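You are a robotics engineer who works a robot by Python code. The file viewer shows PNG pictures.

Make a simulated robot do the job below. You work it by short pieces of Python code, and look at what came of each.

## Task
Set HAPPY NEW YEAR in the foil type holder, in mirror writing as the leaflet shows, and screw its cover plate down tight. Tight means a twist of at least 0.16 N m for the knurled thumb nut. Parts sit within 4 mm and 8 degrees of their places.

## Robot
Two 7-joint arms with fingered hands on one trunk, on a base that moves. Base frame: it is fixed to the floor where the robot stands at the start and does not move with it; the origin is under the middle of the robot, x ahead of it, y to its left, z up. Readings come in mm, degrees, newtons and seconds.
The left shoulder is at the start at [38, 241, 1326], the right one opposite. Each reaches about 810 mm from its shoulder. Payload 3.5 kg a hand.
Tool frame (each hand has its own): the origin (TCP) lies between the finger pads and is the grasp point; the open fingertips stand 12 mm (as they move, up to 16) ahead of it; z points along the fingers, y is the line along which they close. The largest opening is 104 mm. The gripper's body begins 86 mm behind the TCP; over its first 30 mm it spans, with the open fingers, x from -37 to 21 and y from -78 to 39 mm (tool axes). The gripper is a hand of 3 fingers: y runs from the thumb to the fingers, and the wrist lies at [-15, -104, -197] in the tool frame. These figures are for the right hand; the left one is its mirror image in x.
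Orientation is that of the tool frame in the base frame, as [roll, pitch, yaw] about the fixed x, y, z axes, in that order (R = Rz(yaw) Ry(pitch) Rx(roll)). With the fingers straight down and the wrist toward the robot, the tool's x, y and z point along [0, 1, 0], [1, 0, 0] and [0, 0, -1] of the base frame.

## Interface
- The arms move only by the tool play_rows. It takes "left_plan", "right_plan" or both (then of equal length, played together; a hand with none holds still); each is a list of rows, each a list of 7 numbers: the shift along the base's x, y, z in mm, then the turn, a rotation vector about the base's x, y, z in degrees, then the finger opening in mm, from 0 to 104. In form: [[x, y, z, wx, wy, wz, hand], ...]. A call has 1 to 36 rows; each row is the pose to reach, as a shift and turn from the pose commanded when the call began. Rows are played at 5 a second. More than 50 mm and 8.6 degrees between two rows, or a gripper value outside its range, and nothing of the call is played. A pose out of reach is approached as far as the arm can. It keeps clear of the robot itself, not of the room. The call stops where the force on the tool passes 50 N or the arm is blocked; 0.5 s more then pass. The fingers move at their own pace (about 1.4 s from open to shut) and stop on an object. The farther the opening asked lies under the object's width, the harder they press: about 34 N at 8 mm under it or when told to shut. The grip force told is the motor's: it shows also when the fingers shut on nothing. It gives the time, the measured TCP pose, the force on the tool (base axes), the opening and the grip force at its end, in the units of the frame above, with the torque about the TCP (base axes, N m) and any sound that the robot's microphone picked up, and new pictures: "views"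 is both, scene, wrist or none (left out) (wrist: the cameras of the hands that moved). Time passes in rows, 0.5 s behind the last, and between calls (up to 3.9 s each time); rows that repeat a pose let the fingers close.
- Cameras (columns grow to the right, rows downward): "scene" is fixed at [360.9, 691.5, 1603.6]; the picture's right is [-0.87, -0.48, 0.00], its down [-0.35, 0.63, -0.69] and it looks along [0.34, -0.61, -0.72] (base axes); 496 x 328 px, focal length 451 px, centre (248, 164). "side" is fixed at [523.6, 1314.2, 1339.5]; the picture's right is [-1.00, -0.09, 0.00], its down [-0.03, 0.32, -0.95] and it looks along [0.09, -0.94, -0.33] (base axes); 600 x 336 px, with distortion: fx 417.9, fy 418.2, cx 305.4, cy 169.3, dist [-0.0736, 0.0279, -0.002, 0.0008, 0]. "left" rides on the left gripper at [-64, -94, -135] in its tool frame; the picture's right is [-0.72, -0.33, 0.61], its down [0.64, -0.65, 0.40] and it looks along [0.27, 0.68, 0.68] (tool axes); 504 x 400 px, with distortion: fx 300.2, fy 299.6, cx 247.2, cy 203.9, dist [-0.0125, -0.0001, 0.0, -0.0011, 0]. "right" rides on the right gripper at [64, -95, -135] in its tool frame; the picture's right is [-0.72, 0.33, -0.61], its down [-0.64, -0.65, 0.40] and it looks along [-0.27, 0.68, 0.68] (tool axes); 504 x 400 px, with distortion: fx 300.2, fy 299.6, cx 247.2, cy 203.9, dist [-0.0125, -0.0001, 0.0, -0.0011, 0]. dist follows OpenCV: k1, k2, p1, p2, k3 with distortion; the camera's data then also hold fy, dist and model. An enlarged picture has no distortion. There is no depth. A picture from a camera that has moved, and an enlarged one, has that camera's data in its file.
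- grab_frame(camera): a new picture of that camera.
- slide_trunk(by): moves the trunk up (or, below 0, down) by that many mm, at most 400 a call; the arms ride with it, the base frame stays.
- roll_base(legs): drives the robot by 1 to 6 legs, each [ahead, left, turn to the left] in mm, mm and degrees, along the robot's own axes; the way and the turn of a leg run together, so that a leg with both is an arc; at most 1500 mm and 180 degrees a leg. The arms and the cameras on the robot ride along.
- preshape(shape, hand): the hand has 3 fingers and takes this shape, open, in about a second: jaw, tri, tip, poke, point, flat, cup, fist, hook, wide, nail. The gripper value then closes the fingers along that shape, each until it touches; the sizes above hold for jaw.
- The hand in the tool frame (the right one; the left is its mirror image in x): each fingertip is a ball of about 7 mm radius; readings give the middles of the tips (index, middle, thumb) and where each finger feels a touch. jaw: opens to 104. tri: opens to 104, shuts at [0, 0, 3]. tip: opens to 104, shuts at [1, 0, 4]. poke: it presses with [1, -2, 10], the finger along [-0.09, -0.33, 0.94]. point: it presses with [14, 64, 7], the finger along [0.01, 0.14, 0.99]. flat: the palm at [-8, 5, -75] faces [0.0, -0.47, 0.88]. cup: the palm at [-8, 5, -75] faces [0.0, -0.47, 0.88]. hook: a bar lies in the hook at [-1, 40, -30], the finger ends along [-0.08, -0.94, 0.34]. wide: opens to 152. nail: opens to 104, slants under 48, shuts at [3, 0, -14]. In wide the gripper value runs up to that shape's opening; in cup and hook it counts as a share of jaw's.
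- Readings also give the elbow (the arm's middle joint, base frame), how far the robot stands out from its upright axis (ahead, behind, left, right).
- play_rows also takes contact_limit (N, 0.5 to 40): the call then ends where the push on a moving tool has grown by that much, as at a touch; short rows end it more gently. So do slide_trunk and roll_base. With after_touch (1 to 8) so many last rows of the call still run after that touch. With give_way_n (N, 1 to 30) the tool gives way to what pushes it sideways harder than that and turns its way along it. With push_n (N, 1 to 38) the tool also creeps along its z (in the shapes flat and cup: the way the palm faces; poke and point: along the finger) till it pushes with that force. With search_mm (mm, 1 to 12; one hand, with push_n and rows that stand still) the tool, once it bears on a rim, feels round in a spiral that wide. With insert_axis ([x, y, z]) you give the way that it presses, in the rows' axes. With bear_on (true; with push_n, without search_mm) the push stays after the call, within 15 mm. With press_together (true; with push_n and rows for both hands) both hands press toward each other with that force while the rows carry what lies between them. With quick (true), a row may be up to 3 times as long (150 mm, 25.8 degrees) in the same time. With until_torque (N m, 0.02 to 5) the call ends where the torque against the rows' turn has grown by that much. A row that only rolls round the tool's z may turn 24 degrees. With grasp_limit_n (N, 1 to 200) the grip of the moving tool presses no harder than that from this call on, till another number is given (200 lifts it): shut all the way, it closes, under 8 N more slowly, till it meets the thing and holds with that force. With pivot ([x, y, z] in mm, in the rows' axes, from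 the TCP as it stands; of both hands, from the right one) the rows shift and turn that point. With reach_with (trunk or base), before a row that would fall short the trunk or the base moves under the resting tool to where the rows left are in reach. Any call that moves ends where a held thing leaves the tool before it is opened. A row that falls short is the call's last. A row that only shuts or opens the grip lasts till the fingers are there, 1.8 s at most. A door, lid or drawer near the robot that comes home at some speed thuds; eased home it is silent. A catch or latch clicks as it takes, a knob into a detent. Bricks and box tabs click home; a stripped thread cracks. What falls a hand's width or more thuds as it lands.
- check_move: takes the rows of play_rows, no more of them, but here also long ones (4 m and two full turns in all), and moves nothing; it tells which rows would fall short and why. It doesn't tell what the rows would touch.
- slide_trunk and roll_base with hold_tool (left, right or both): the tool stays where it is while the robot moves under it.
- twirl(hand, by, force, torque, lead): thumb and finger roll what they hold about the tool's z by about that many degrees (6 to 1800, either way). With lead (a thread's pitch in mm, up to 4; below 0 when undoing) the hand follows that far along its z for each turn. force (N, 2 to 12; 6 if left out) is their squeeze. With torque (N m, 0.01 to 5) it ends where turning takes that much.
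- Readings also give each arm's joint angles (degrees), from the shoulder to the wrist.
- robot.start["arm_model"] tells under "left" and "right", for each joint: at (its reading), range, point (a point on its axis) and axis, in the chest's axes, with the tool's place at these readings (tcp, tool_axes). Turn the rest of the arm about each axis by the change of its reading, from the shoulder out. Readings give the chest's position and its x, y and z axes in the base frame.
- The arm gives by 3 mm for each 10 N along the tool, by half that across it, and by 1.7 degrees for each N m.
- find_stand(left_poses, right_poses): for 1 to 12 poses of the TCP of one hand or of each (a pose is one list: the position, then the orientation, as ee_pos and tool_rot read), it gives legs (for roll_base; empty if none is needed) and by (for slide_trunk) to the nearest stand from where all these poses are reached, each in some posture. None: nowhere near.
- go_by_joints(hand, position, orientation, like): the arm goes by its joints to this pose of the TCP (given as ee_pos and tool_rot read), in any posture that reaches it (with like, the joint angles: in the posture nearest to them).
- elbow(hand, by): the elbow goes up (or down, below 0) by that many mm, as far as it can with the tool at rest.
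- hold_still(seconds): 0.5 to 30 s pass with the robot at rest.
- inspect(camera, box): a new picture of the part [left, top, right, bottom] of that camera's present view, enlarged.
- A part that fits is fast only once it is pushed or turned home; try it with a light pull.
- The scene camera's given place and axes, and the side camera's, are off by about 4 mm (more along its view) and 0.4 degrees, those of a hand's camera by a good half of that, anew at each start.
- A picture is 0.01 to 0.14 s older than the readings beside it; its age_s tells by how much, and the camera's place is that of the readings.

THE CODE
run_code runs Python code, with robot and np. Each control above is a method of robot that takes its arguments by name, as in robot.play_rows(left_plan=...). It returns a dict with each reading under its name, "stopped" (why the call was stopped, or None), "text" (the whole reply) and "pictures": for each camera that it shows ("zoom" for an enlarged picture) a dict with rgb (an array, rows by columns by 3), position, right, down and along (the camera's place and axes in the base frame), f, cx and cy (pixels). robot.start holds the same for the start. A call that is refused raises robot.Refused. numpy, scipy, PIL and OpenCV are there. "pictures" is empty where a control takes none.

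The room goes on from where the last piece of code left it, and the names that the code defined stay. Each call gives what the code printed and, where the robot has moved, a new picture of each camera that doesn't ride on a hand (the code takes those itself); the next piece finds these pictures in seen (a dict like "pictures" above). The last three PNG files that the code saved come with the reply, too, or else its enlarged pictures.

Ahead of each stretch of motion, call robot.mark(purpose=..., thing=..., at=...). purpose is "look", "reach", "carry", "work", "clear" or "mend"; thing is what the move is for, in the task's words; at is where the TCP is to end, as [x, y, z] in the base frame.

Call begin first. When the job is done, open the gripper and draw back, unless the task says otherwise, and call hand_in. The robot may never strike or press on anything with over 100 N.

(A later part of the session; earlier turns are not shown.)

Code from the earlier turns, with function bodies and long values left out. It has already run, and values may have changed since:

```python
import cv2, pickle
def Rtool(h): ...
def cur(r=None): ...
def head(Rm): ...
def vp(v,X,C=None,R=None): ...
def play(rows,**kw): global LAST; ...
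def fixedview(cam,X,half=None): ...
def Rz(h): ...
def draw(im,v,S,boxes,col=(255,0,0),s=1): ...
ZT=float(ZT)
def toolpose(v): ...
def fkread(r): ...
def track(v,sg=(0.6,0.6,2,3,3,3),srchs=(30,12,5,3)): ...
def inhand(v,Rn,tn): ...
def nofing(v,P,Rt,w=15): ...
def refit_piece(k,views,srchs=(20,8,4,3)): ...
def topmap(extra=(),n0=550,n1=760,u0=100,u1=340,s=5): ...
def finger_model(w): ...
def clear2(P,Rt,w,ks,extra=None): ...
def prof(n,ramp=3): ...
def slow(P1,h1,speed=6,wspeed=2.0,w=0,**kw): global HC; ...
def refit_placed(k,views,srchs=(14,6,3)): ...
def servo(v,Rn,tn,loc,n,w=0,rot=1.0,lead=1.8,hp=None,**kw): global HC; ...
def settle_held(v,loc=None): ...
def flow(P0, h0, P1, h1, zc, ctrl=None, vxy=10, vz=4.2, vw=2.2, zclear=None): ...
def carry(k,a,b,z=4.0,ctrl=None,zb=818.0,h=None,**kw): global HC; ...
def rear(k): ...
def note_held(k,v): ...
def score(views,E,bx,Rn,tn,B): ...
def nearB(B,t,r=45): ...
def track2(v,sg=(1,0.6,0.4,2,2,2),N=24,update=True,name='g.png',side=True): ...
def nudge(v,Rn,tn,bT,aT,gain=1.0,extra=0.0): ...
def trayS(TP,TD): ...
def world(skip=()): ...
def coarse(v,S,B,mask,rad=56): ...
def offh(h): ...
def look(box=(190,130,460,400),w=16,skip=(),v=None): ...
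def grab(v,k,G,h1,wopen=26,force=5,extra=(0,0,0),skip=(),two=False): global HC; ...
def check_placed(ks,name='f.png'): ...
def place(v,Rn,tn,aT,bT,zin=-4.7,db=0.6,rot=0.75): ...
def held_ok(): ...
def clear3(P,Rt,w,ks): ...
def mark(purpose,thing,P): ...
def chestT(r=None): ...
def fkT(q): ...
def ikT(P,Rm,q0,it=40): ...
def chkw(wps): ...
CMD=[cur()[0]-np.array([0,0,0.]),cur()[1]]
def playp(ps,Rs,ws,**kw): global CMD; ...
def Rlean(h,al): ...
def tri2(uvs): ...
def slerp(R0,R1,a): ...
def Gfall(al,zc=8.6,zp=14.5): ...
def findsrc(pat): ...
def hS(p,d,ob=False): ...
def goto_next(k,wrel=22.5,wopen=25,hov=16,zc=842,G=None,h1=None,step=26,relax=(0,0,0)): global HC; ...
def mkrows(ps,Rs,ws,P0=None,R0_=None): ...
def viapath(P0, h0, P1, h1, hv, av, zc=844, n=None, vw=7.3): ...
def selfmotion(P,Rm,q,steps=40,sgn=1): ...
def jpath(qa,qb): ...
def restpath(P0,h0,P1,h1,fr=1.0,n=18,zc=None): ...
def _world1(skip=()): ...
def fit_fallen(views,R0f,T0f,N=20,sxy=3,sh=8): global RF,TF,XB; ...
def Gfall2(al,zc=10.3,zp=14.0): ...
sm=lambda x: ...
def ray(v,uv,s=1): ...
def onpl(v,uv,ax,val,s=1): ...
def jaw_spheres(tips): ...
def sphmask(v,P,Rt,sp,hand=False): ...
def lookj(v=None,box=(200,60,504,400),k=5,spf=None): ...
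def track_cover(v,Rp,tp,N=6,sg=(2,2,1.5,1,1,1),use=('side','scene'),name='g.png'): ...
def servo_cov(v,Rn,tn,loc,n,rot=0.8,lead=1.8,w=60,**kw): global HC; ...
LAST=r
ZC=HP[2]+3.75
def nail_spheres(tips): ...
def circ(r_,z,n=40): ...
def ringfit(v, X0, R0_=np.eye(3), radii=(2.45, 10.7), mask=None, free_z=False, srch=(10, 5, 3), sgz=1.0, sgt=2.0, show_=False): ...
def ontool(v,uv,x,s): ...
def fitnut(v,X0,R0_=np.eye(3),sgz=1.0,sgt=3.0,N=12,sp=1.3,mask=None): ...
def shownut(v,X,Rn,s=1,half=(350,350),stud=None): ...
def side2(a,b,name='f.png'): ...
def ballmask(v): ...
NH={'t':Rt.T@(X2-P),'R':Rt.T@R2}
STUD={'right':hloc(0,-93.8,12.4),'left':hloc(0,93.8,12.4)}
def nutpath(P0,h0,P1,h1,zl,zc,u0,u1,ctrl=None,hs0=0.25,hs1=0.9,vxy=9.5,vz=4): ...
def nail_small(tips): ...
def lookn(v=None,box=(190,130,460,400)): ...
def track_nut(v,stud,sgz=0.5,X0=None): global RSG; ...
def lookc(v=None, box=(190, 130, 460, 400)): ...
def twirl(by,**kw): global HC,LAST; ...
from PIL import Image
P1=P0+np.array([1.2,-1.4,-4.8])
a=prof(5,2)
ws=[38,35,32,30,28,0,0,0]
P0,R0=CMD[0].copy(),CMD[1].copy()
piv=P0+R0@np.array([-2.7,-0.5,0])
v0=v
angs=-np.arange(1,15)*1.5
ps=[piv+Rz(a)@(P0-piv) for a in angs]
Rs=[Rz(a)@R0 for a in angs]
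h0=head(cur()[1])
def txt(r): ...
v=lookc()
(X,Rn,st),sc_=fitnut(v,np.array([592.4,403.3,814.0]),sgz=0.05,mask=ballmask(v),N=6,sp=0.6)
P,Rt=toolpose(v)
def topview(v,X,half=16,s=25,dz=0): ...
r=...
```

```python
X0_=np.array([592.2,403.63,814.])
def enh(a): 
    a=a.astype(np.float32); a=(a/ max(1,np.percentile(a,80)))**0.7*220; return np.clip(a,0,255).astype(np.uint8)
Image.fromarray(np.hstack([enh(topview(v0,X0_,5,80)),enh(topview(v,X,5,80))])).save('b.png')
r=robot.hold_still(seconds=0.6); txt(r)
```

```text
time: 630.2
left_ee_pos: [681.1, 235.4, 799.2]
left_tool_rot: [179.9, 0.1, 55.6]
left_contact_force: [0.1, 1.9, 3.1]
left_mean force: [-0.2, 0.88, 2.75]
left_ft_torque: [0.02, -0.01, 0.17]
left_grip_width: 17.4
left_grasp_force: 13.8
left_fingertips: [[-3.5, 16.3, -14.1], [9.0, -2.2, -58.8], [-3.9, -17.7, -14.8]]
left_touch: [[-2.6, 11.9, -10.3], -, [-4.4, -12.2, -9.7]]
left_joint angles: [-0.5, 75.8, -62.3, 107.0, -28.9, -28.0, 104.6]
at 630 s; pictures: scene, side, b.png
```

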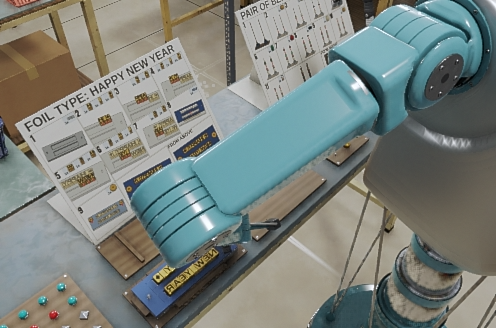

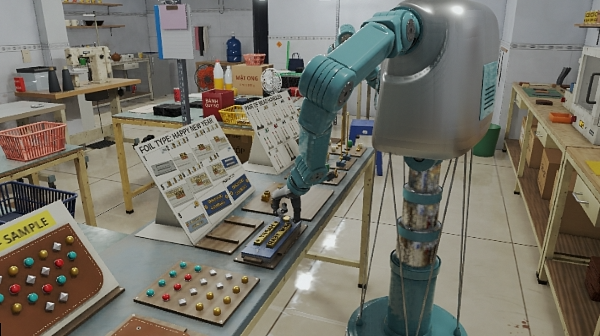

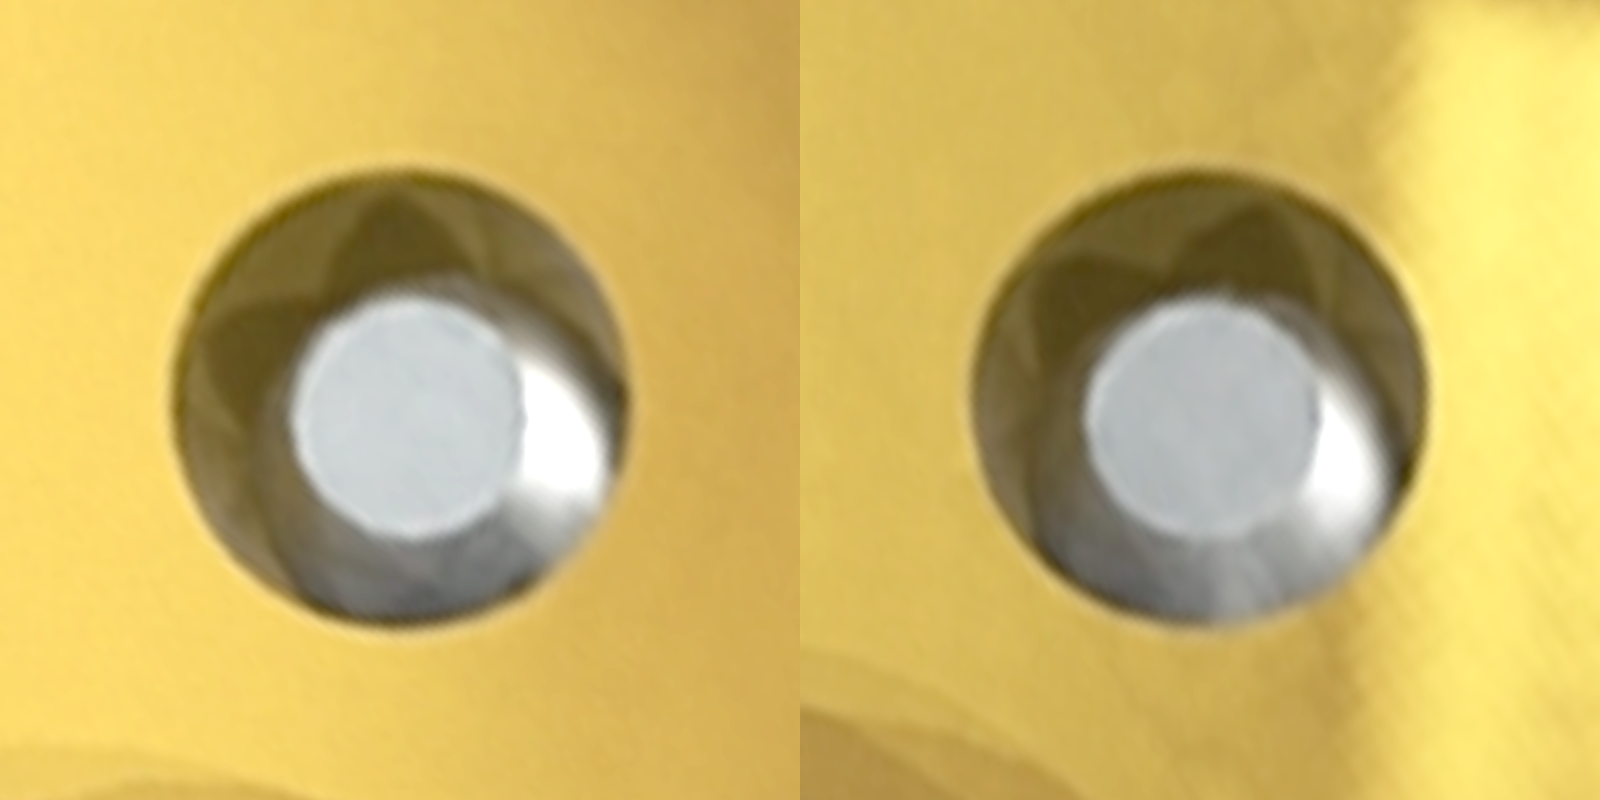

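```python
v1=v; X1_=X.copy()
P0,R0=CMD[0].copy(),CMD[1].copy()
piv=P0+R0@np.array([-2.7,-0.5,0])
angs=-np.r_[0,0,np.arange(1,9)*1.25]
ps=[piv+Rz(a)@(P0-piv)+[0,0,0.4*min(1,(i+1)/2)] for i,a in enumerate(angs)]; Rs=[Rz(a)@R0 for a in angs]
h0=head(cur()[1])
r=playp(ps,Rs,[0]*len(ps),until_torque=0.08,grasp_limit_n=22)
txt(r); print(CMD, head(CMD[1]), head(cur()[1])-h0)
v=lookc()
(X,Rn,st),sc_=fitnut(v,np.array([591.4,403.3,814.0]),sgz=0.05,mask=ballmask(v),N=6,sp=0.6)
P,Rt=toolpose(v); print(X,st,Rt.T@(X-P))
Image.fromarray(np.hstack([enh(topview(v1,X1_,5,80)),enh(topview(v,X,5,80))])).save('b.png')
Image.fromarray(shownut(v,X,Rn,half=(600,500))).save('a.png')
```

```text
t 632.6 stop None P [595.64 407.32 800.9 ] h -28.50 tilt [0.02 0.45] F [2.52 3.69 3.2 ] w 16.9 gf 22.2
   q [0.4, 76.8, -62.3, 105.0, -32.1, -20.1, 101.0]
time: 632.6
left_ee_pos: [681.6, 236.9, 800.9]
left_tool_rot: [-179.8, -0.4, 46.3]
left_contact_force: [3.4, 2.9, 3.2]
left_ft_torque: [-0.01, 0.04, 0.25]
left_grip_width: 16.9
left_grasp_force: 22.2
left_fingertips: [[-3.2, 16.0, -13.1], [9.0, -2.2, -58.8], [-2.6, -17.0, -15.6]]
left_touch: [[-3.3, 11.5, -9.3], -, [-3.4, -12.1, -8.7]]
left_joint angles: [0.4, 76.8, -62.3, 105.0, -32.1, -20.1, 101.0]
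left joints allow a turn about the tool's z of: [270.0, -160.0]
[array([597.87, 404.48, 799.66]), array([[ 0.51,  0.86,  0.  ],
       [ 0.86, -0.51, -0.  ],
       [-0.  ,  0.  , -1.  ]])] -30.65000000000001 -9.398603742269678
look 107 0.68 P [593.86 405.36 800.79] h -30.60 P-CMD [-4.    0.88  1.13]
[590.53 402.68 814.01] ([46, 68], 0.02) [ -4.05  -1.47 -13.21]
at 633 s; pictures: scene, side, b.png, a.png
```

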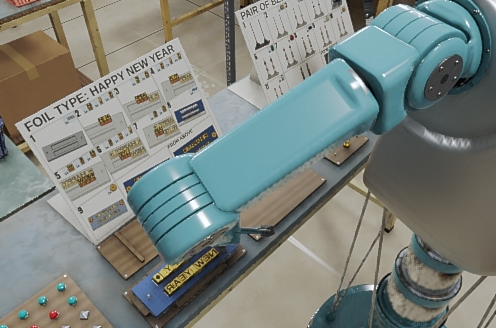

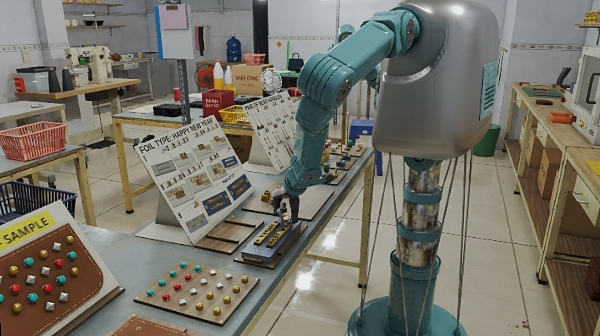

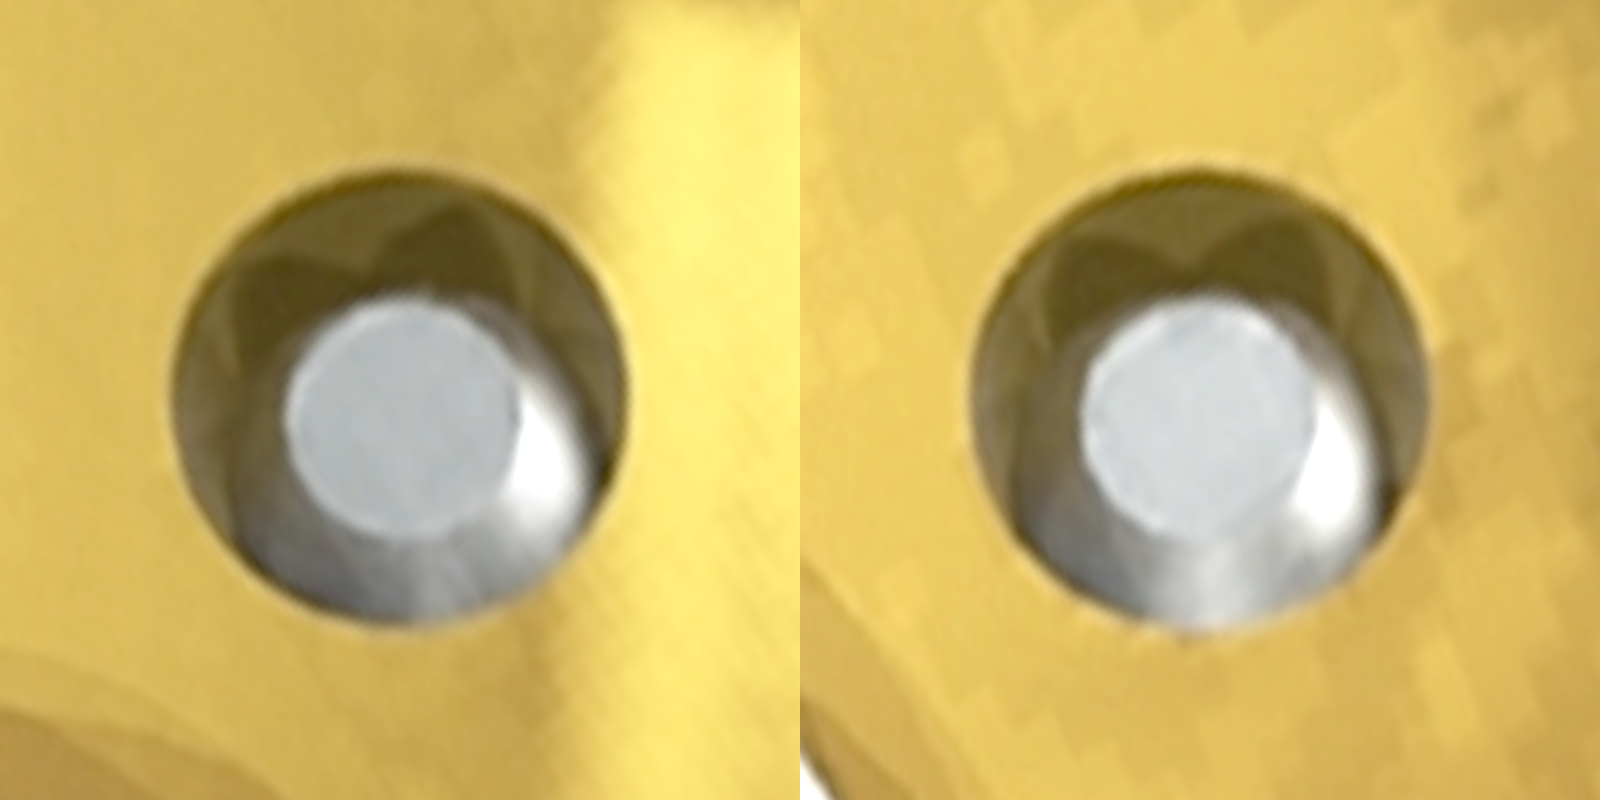

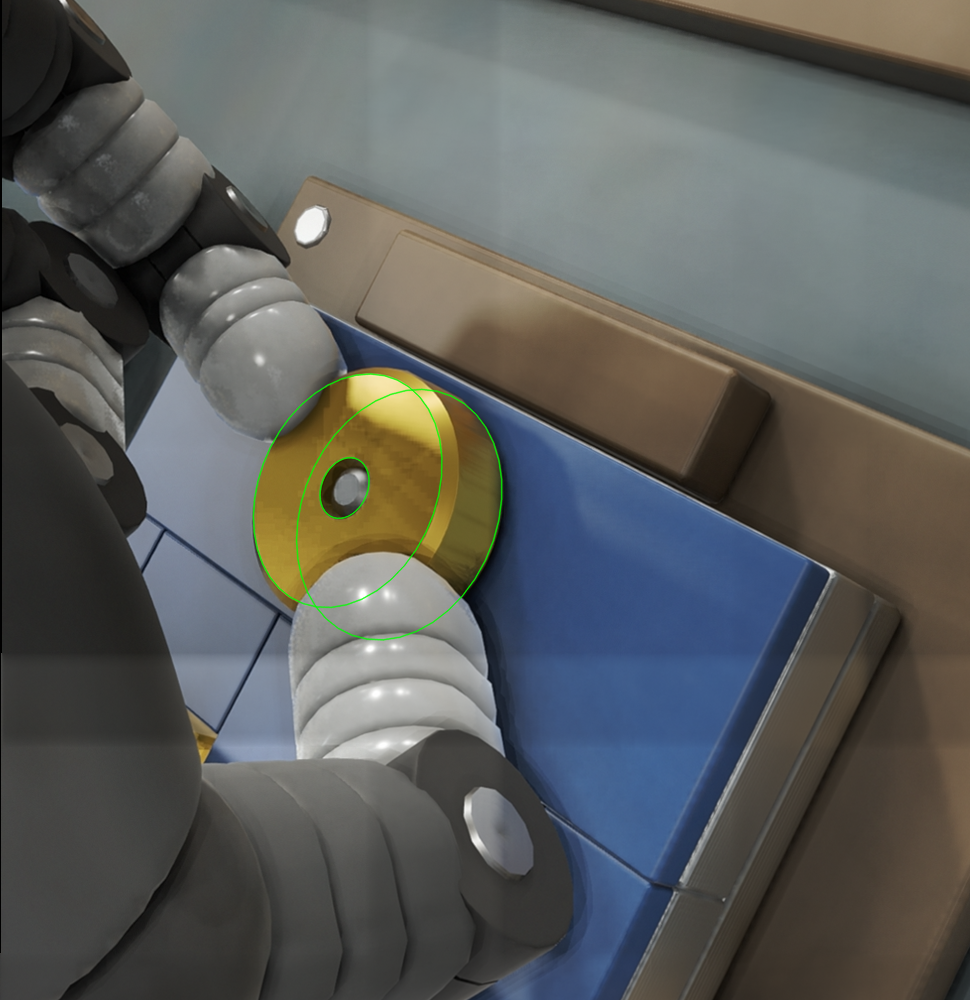

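```python
N2=np.array([724.09,145.87,798.45]); OFFT=np.array([-3.4,1.2,1.2])
P0,R0=CMD[0].copy(),CMD[1].copy(); h0=head(R0)
h1=-30.; R1=Rtool(h1)
Ph=N2-R1@np.array([-2.3,-2.0,0]); Ph[2]=ZT+34; Ph=Ph-OFFT
print(Ph)
# release and lift
psA=[P0,P0+[-0.5,0,0],P0+[-1,0,4],P0+[-1,0,11],P0+[-1,-1,19]]; wsA=[25,25,25,26,27]
A=psA[-1]; n=14; s=prof(n,3)
psB=[np.r_[A[:2]+(Ph[:2]-A[:2])*x, A[2]+(Ph[2]-A[2])*x+14*np.sin(np.pi*min(1,(i+1)/n))] for i,x in enumerate(s)]
psB[0]=psB[0]+[0,0,3]; psB[1]=psB[1]+[0,0,3]; psB[2]=psB[2]+[0,0,2]
RsB=[Rtool(h0+(h1-h0)*x) for x in s]; wsB=list(np.linspace(28,34,n))
ps=psA+psB; Rs=[R0]*5+RsB; ws=wsA+wsB
print(np.round(np.array(ps),1))
print(robot.check_move(left_plan=mkrows(ps,Rs,ws,P0,R0))['text'])
```

```text
[730.37 145.66 822.31]
[[597.9 404.5 799.7]
 [597.4 404.5 799.7]
 [596.9 404.5 803.7]
 [596.9 404.5 810.7]
 [596.9 403.5 818.7]
 [599.2 398.9 824.8]
 [604.9 387.9 828. ]
 [614.  370.4 829.9]
 [626.4 346.5 830.4]
 [638.8 322.5 832.4]
 [651.2 298.5 833.8]
 [663.6 274.6 834.5]
 [676.  250.6 834.5]
 [688.4 226.6 833.8]
 [700.9 202.7 832.4]
 [713.3 178.7 830.6]
 [722.3 161.2 828.2]
 [728.  150.2 825.4]
 [730.4 145.7 822.3]]
every row is in reach
left fingertips at the last pose, as now bent (base frame): [[751.0, -63.0, 834.0], [746.0, -42.0, 880.0], [727.0, -40.0, 836.0]]
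at 633 s; pictures: scene, side
```

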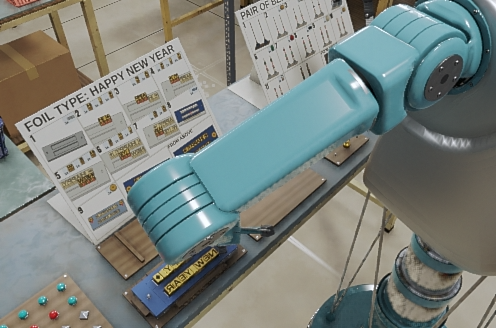

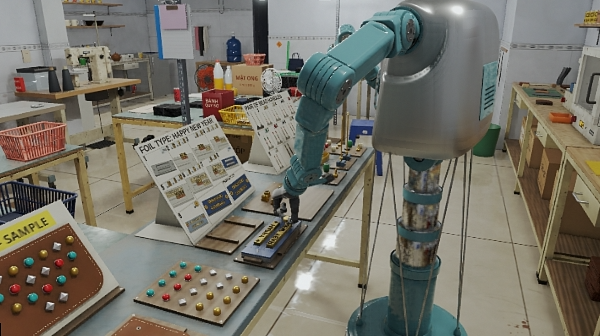

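```python
mark('clear','knurled thumb nut',psA[-1])
r=playp(psA,[R0]*5,wsA,grasp_limit_n=5)
mark('reach','knurled thumb nut',Ph)
r=playp(psB,RsB,wsB); HC=h1
v=lookj(box=(190,130,460,400),k=6,spf=nail_spheres)
(X,Rn,st),sc_=fitnut(v,N2,sgz=0.3)
P,Rt=toolpose(v); print(X,st,sc_,Rt.T@(X-P),LAST['left_fingertips'])
Image.fromarray(shownut(v,X,Rn,half=(600,600))).save('a.png')
```

```text
t 635.1 stop None P [595.13 405.01 818.5 ] h -29.10 tilt [0.02 0.45] F [-0.24 -0.27 -0.1 ] w 27.5 gf 0.1
   q [0.7, 80.2, -62.5, 109.3, -29.7, -21.0, 99.6]
t 638.4 stop None P [728.24 146.98 820.4 ] h -28.70 tilt [0.18 0.13] F [-0.27  0.24 -0.1 ] w 33.8 gf 0.2
   q [37.3, 38.7, -73.0, 92.3, 14.4, -46.9, 56.4]
look (2, -6) [-0.81  0.32  0.28  0.61  0.19 -0.77] 146 0.42 0.84 P [726.06 146.78 822.01] h -29.23 tilt [ 0.2  -0.86] P-CMD [-4.31  1.12 -0.3 ] P-fk [-2.36 -0.11  1.03]
[723.86 146.35 798.59] ([48, 66], 0.04) [160, 160, 160, 160, 160] [-1.18 -1.96 23.42] [[-2.2, 24.3, -13.8], [9.2, -4.1, -47.2], [-1.4, -25.0, -15.2]]
at 638 s; pictures: scene, side, a.png
```

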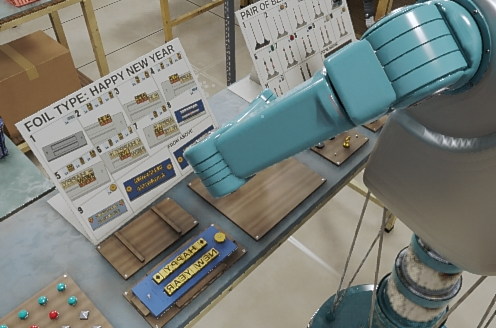

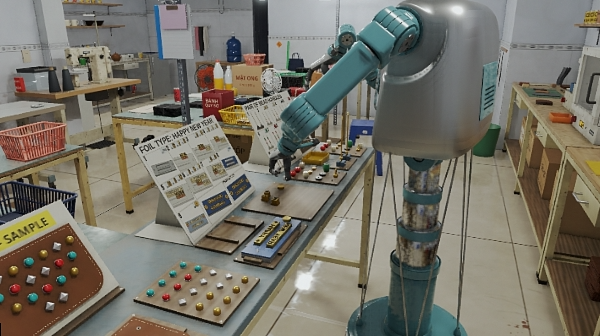

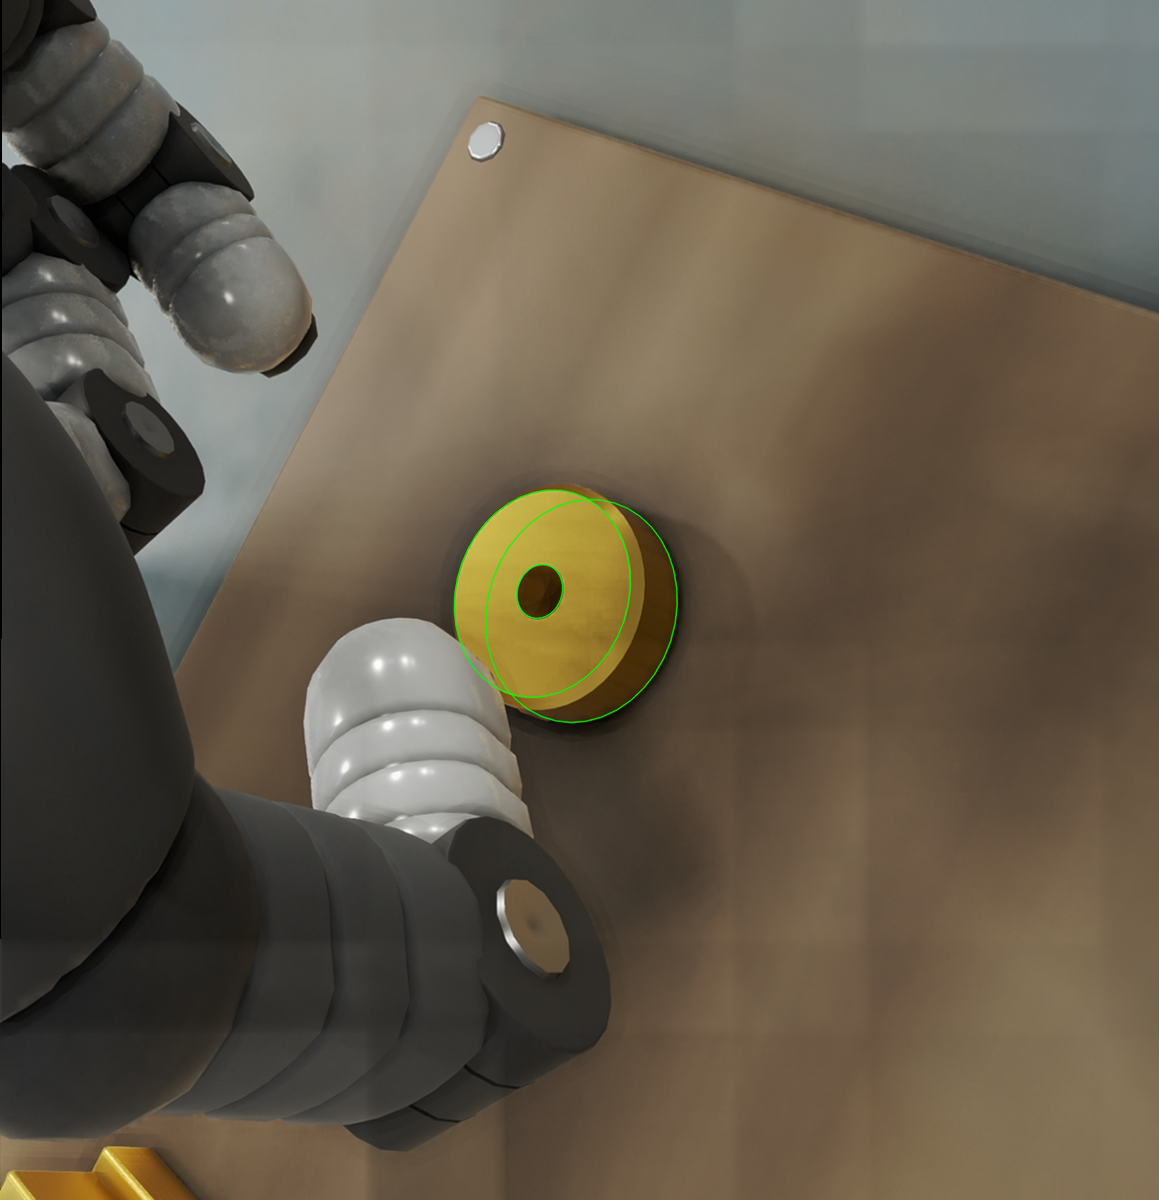

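```python
vN2=v; XN2=X.copy()
```

```text
at 638 s; pictures: none, as the robot has not moved
```

```python
outs=[]
for nm,Y in [('left',STUD['left']),('right',STUD['right'])]:
    sv=fixedview('scene',Y); S,B=_world1(); im=cv2.resize(sv['rgb'],None,fx=2,fy=2,interpolation=cv2.INTER_CUBIC)
    draw(im,sv,S,B,s=2); draw(im,sv,np.vstack([circ(1.6,0,16),circ(2.5,ZC-Y[2],16)])+Y,[],(255,0,255),s=2); outs.append(im); print(im.shape)
Image.fromarray(np.vstack(outs)).save('a.png')
sv=fixedview('side',STUD['left'],half=(25,14)); im=sv['rgb'].copy(); print(im.shape); im=cv2.resize(im,None,fx=3,fy=3,interpolation=cv2.INTER_CUBIC); draw(im,sv,S,B,s=3); Y=STUD['left']; draw(im,sv,np.vstack([circ(1.6,0,16),circ(2.5,ZC-Y[2],16)])+Y,[],(255,0,255),s=3); Image.fromarray(im).save('b.png')
```

```text
(656, 990, 3)
(656, 992, 3)
Traceback (most recent call last):
  File "code191", line 5, in <module>
    Image.fromarray(np.vstack(outs)).save('a.png')
                    ~~~~~~~~~^^^^^^
ValueError: all the input array dimensions except for the concatenation axis must match exactly, but along dimension 1, the array at index 0 has size 990 and the array at index 1 has size 992
at 638 s; pictures: 3632_zoom.png, 3633_zoom.png, 3634_zoom.png
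```

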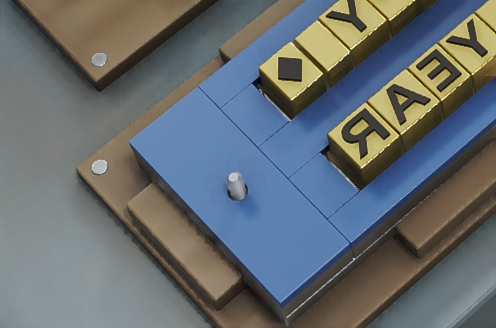

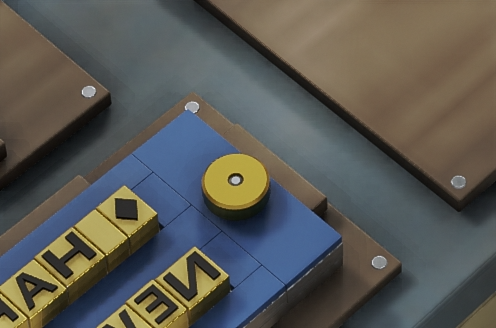

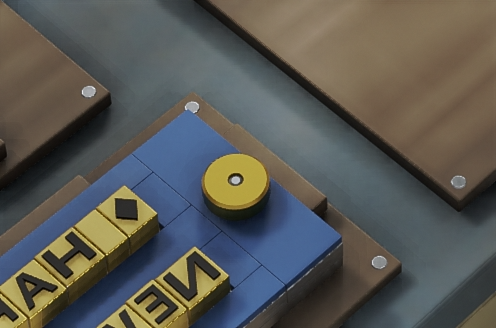

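```python
Image.fromarray(np.vstack([o[:,:990] for o in outs])).save('a.png')
sv=fixedview('side',STUD['left'],half=(25,14)); im=sv['rgb'].copy(); print(im.shape); im=cv2.resize(im,None,fx=3,fy=3,interpolation=cv2.INTER_CUBIC); draw(im,sv,S,B,s=3); Y=STUD['left']; draw(im,sv,np.vstack([circ(1.6,0,16),circ(2.5,ZC-Y[2],16)])+Y,[],(255,0,255),s=3); Image.fromarray(im).save('b.png')
```

```text
(331, 600, 3)
at 638 s; pictures: a.png, b.png
```

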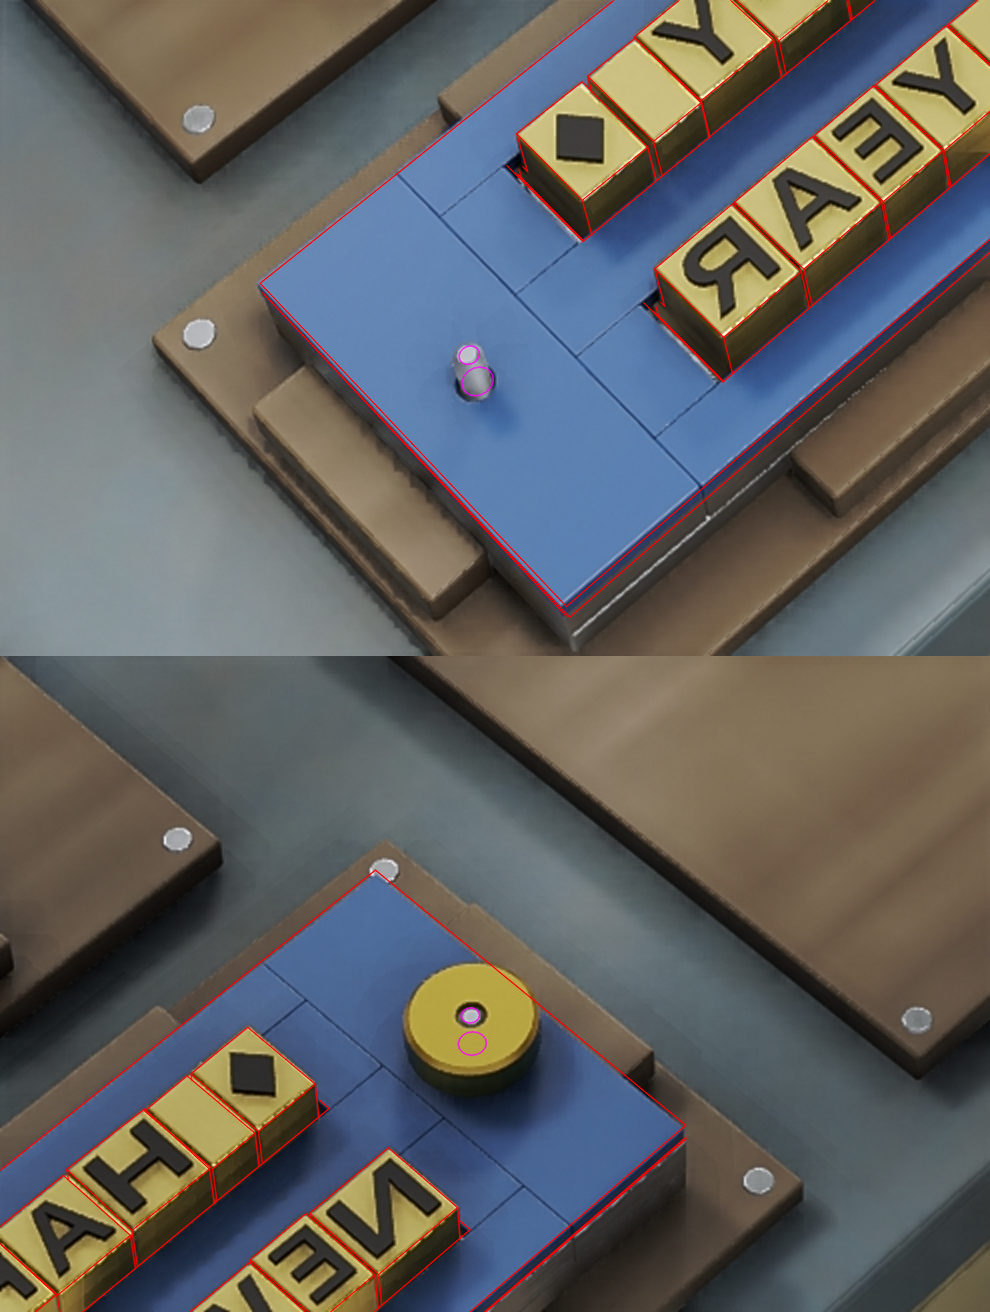

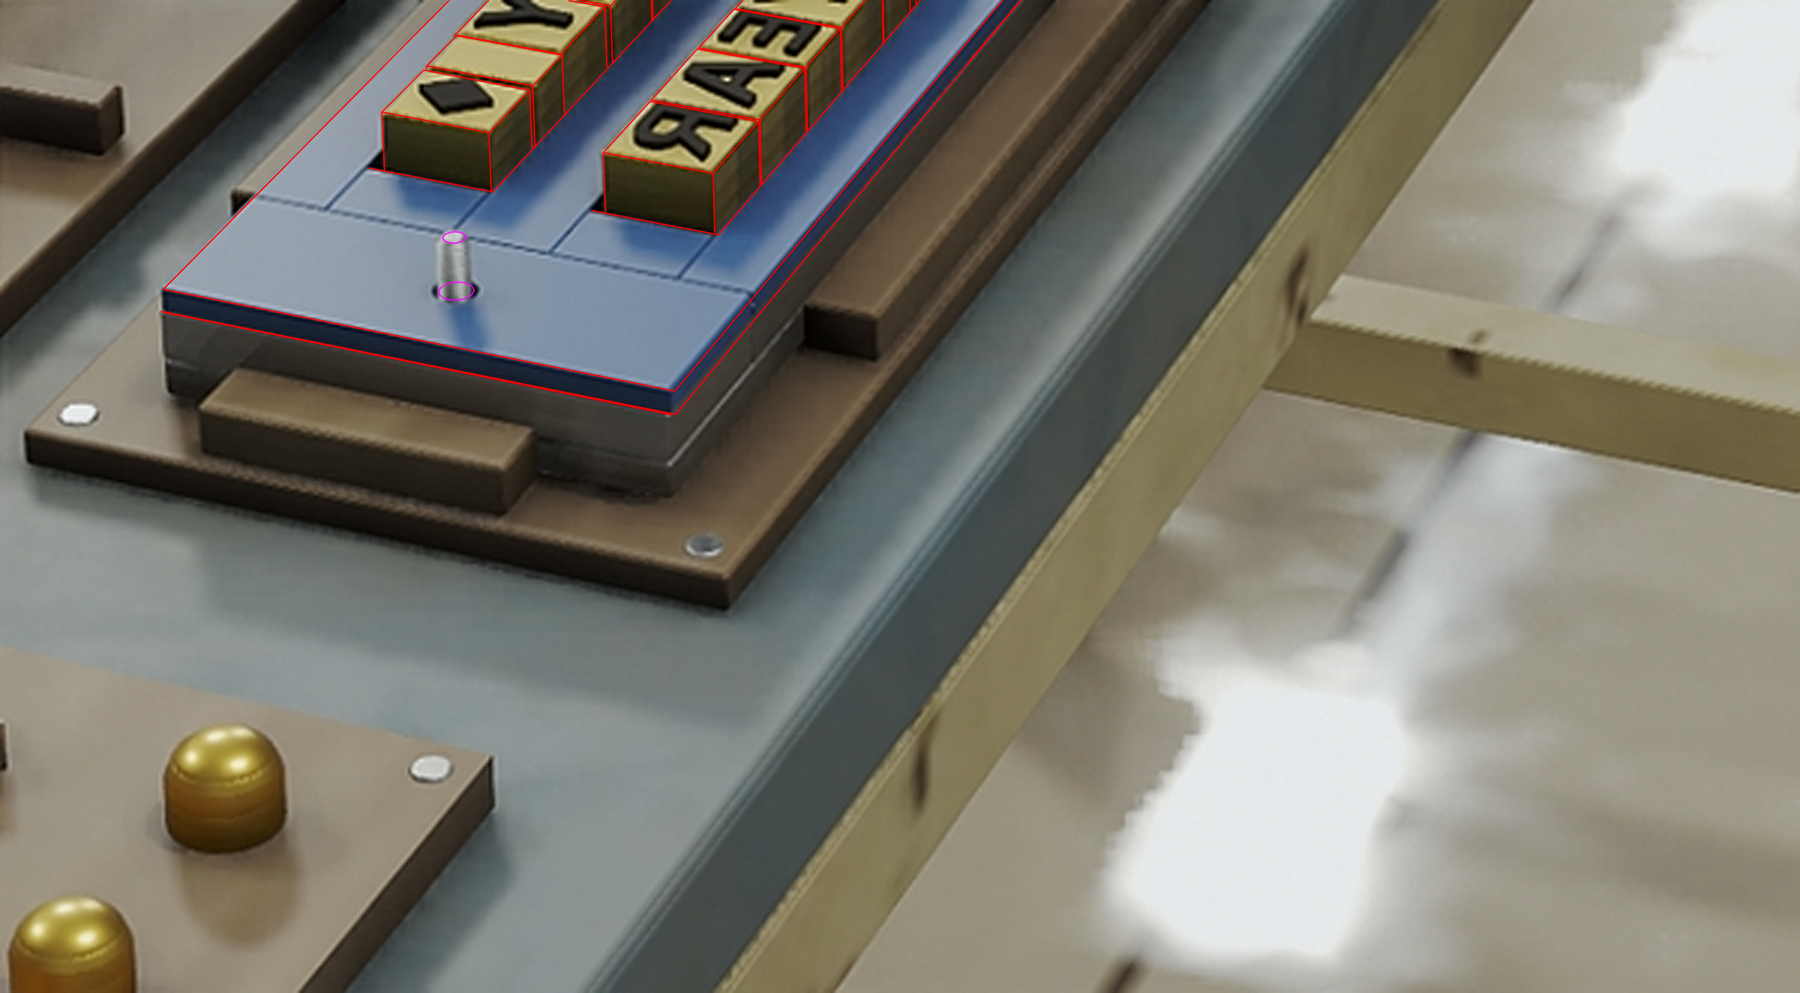

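```python
STUD['left']=np.array([591.2,591.55,STUD['left'][2]])
v=vN2; P,Rt=toolpose(v); tn=Rt.T@(XN2-P)
P0,R0=CMD[0].copy(),CMD[1].copy()
d=R0@np.array([tn[0]+2.3,tn[1]+2.0,tn[2]+12.6]); P1=P0+d; print(d,P1)
s=prof(7,3); sx=np.minimum(1,s*1.6)
ps=[P0+d*[a,a,b] for a,b in zip(sx,s)]
mark('reach','knurled thumb nut',P1)
r=playp(ps,[R0]*7,[34]*7)
f0=fkread(r)
r=play([[0,0,0,0,0,0,34]]*4,push_n=3); print(fkread(r)-f0, r.get('left_touch'))
v=lookj(box=(190,130,460,400),k=6,spf=nail_spheres)
(X,Rn,st),sc_=fitnut(v,XN2,sgz=0.3,mask=ballmask(v))
P,Rt=toolpose(v); print(X,st,sc_,Rt.T@(X-P),LAST['left_fingertips'])
Image.fromarray(shownut(v,X,Rn,half=(600,600))).save('a.png')
```

```text
[  0.6    0.94 -36.02] [730.97 146.61 786.29]
t 640.3 stop None P [727.95 148.04 786.  ] h -28.70 tilt [0.27 0.08] F [-0.85  0.08 -0.3 ] w 33.8 gf 0.1
   q [35.9, 35.9, -74.7, 84.7, 11.3, -41.2, 58.3]
t 641.3 stop None P [728.31 148.24 782.8 ] h -28.70 tilt [0.27 0.08] F [ 0.52 -0.38 -0.4 ] w 34.0 gf 0.2
[ 1.63  0.64 -4.34] [[-5.6, 20.6, -7.2], None, None]
look (8, 0) [ 0.27 -1.38  0.8   0.1  -0.34 -1.15] 92 0.34 0.99 P [726.51 148.85 783.58] h -28.85 tilt [-0.34 -0.36] P-CMD [-4.45  2.25 -2.71] P-fk [-2.24 -0.98  2.09]
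[723.4  146.94 798.91] ([5, 65], 0.5) [55, 53, 52, 51, 50] [ -3.31  -1.84 -15.3 ] [[-2.2, 24.3, -13.8], [9.2, -4.1, -47.2], [-1.4, -25.0, -15.2]]
at 641 s; pictures: scene, side, a.png
```

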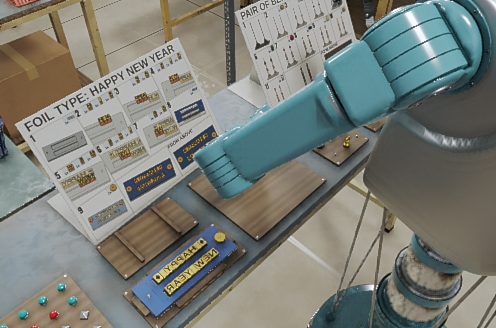

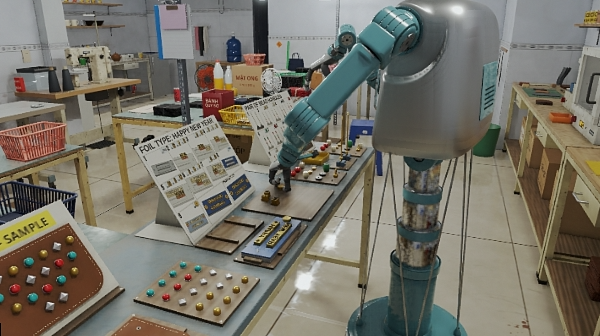

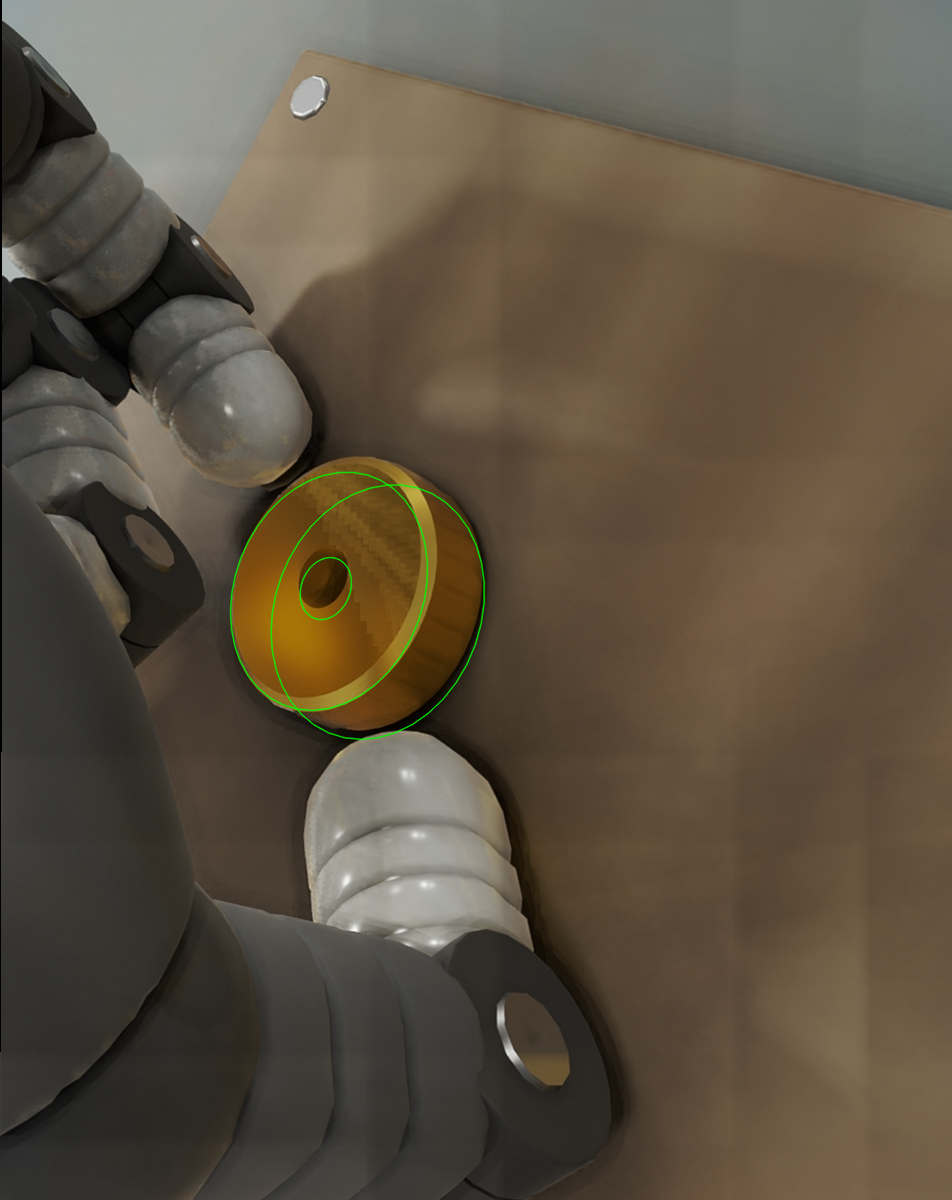

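```python
mark('work','knurled thumb nut',CMD[0]+[0,0,-4])
r=play([[0,0,0,0,0,0,0]]*3,push_n=2.5,grasp_limit_n=5); txt(r); dz=(fkread(r)-f0); print(dz, cur()[0]-CMD[0])
v=lookj(box=(190,130,460,400),k=6,spf=nail_spheres)
(X,Rn,st),sc_=fitnut(v,XN2,sgz=0.3,mask=ballmask(v),N=20)
P,Rt=toolpose(v); print(X,st,sc_,Rt.T@(X-P),np.degrees(Rn[:2,2]))
Image.fromarray(shownut(v,X,Rn,half=(600,600))).save('a.png')
```

```text
t 643.1 stop None P [728.58 148.   782.3 ] h -28.60 tilt [ 0.31 -0.06] F [-0.32  0.02  3.5 ] w 19.5 gf 5.1
time: 643.1
left_ee_pos: [741.9, -48.2, 782.3]
left_tool_rot: [179.7, -0.1, 46.2]
left_contact_force: [-0.3, 0.1, 3.5]
left_mean force: [-0.06, 0.57, 2.97]
left_ft_torque: [-0.05, -0.06, 0.02]
left_grip_width: 19.5
left_grasp_force: 5.1
left_fingertips: [[-2.9, 15.6, -14.3], [9.2, -2.8, -56.5], [-2.2, -18.3, -14.5]]
left_touch: [[-2.7, 12.5, -12.3], -, [-3.0, -13.1, -13.2]]
left_joint angles: [35.6, 35.2, -74.5, 83.1, 10.9, -40.2, 58.3]
left joints allow a turn about the tool's z of: [30.0, -120.0]
[ 1.63 -0.19 -5.07] [-2.38  1.4  -3.99]
look (8, -2) [ 0.21 -0.96  0.58  0.21 -0.31 -1.13] 94 0.31 0.99 P [726.63 148.62 782.72] h -28.87 tilt [-0.3  -0.46] P-CMD [-4.34  2.01 -3.57] P-fk [-2.13 -0.39  1.96]
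[723.61 146.69 798.95] ([36, 70], 0.04) [140, 140, 140, 140, 140] [ -3.3   -1.72 -16.2 ] [ 0.63 -0.12]
at 643 s; pictures: scene, side, a.png
```

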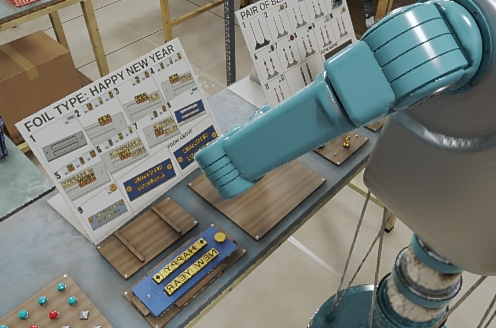

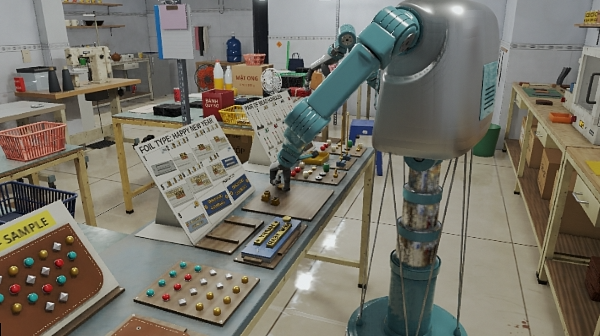

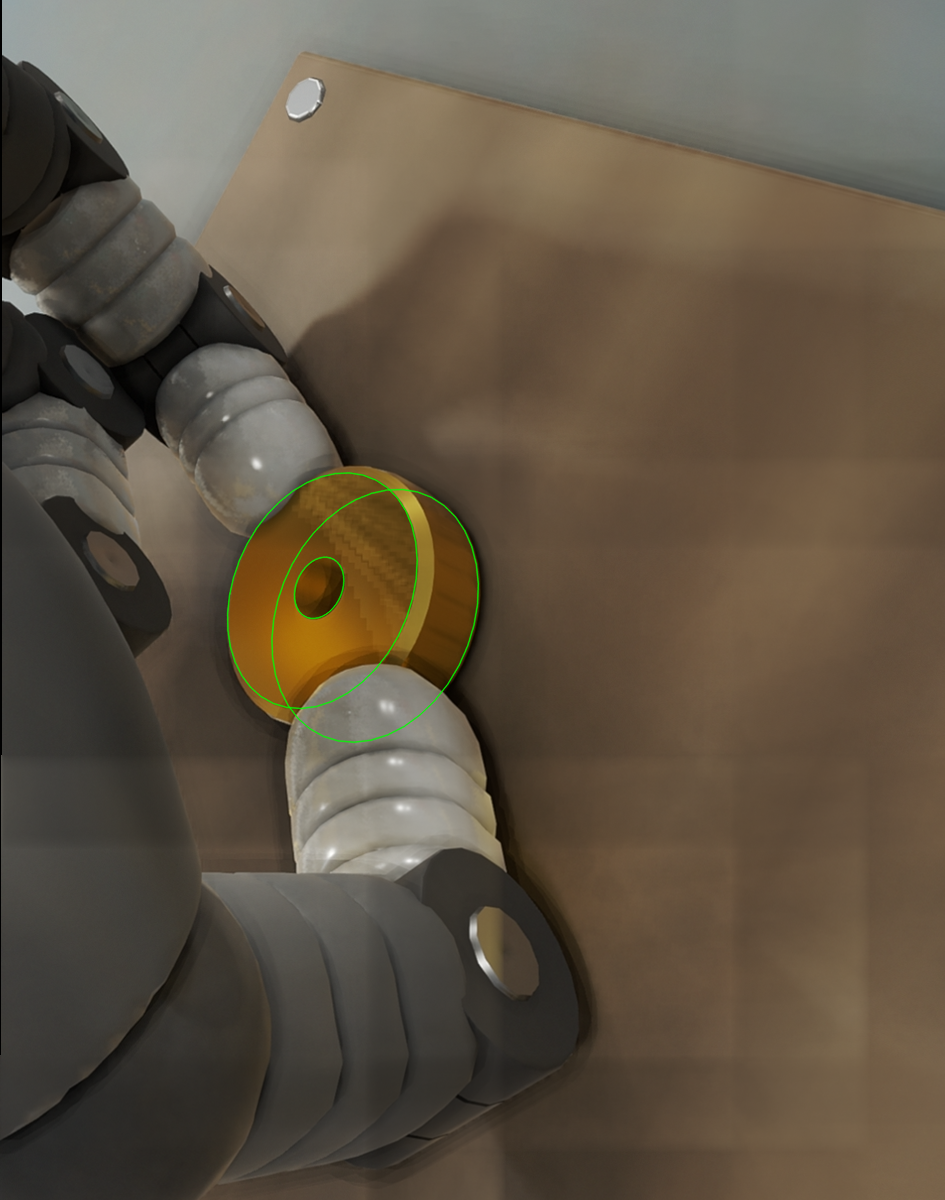

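```python
NH.update(t=Rt.T@(X-P),R=Rt.T@Rn)
CMD[0]=CMD[0]+np.array([0.3,0,-4.8])
OFF=np.array([-2.3,0.5,0.0]); h1=0.35; R1=Rtool(h1)
top=STUD['left']+[0,0,8.9+4.0]
P1=top-R1@NH['t']-OFF; P0=CMD[0].copy(); print(P0,P1)
segs=nutpath(P0,head(CMD[1]),P1,h1,806,816,200,380,hs0=0.08,hs1=0.6,vxy=10.5)
for sg in segs: print(len(sg)); print(np.round(sg[::3],1))
allp=np.vstack(segs); idx=np.linspace(0,len(allp)-1,30).astype(int)
print(robot.check_move(left_plan=mkrows([allp[i,:3] for i in idx],[Rtool(allp[i,3]) for i in idx],[0]*30,CMD[0],CMD[1]))['text'])
```

```text
[731.27 146.61 781.49] [595.2  594.36 810.23]
29
[[731.3 146.6 782.2 -30. ]
 [731.3 146.6 791.  -30. ]
 [731.1 147.1 803.  -30. ]
 [723.  173.8 806.  -30. ]
 [713.9 203.9 806.  -29.3]
 [704.7 233.9 806.9 -26.2]
 [695.7 263.6 808.9 -21.5]
 [686.8 293.1 811.3 -15.9]
 [677.8 322.6 813.6 -10.2]
 [671.2 344.3 815.   -6.4]]
29
[[670.  348.1 815.2  -5.8]
 [663.4 370.  815.9  -2.6]
 [654.2 400.1 816.   -0. ]
 [645.1 430.2 816.    0.4]
 [635.9 460.3 816.    0.4]
 [626.8 490.4 816.    0.4]
 [617.6 520.5 816.    0.4]
 [608.5 550.6 816.    0.4]
 [599.3 580.7 816.    0.4]
 [595.2 594.4 811.    0.4]]
every row is in reach
left fingertips at the last pose, as now bent (base frame): [[743.0, 413.0, 823.0], [727.0, 429.0, 865.0], [710.0, 422.0, 824.0]]
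at 643 s; pictures: scene, side
```

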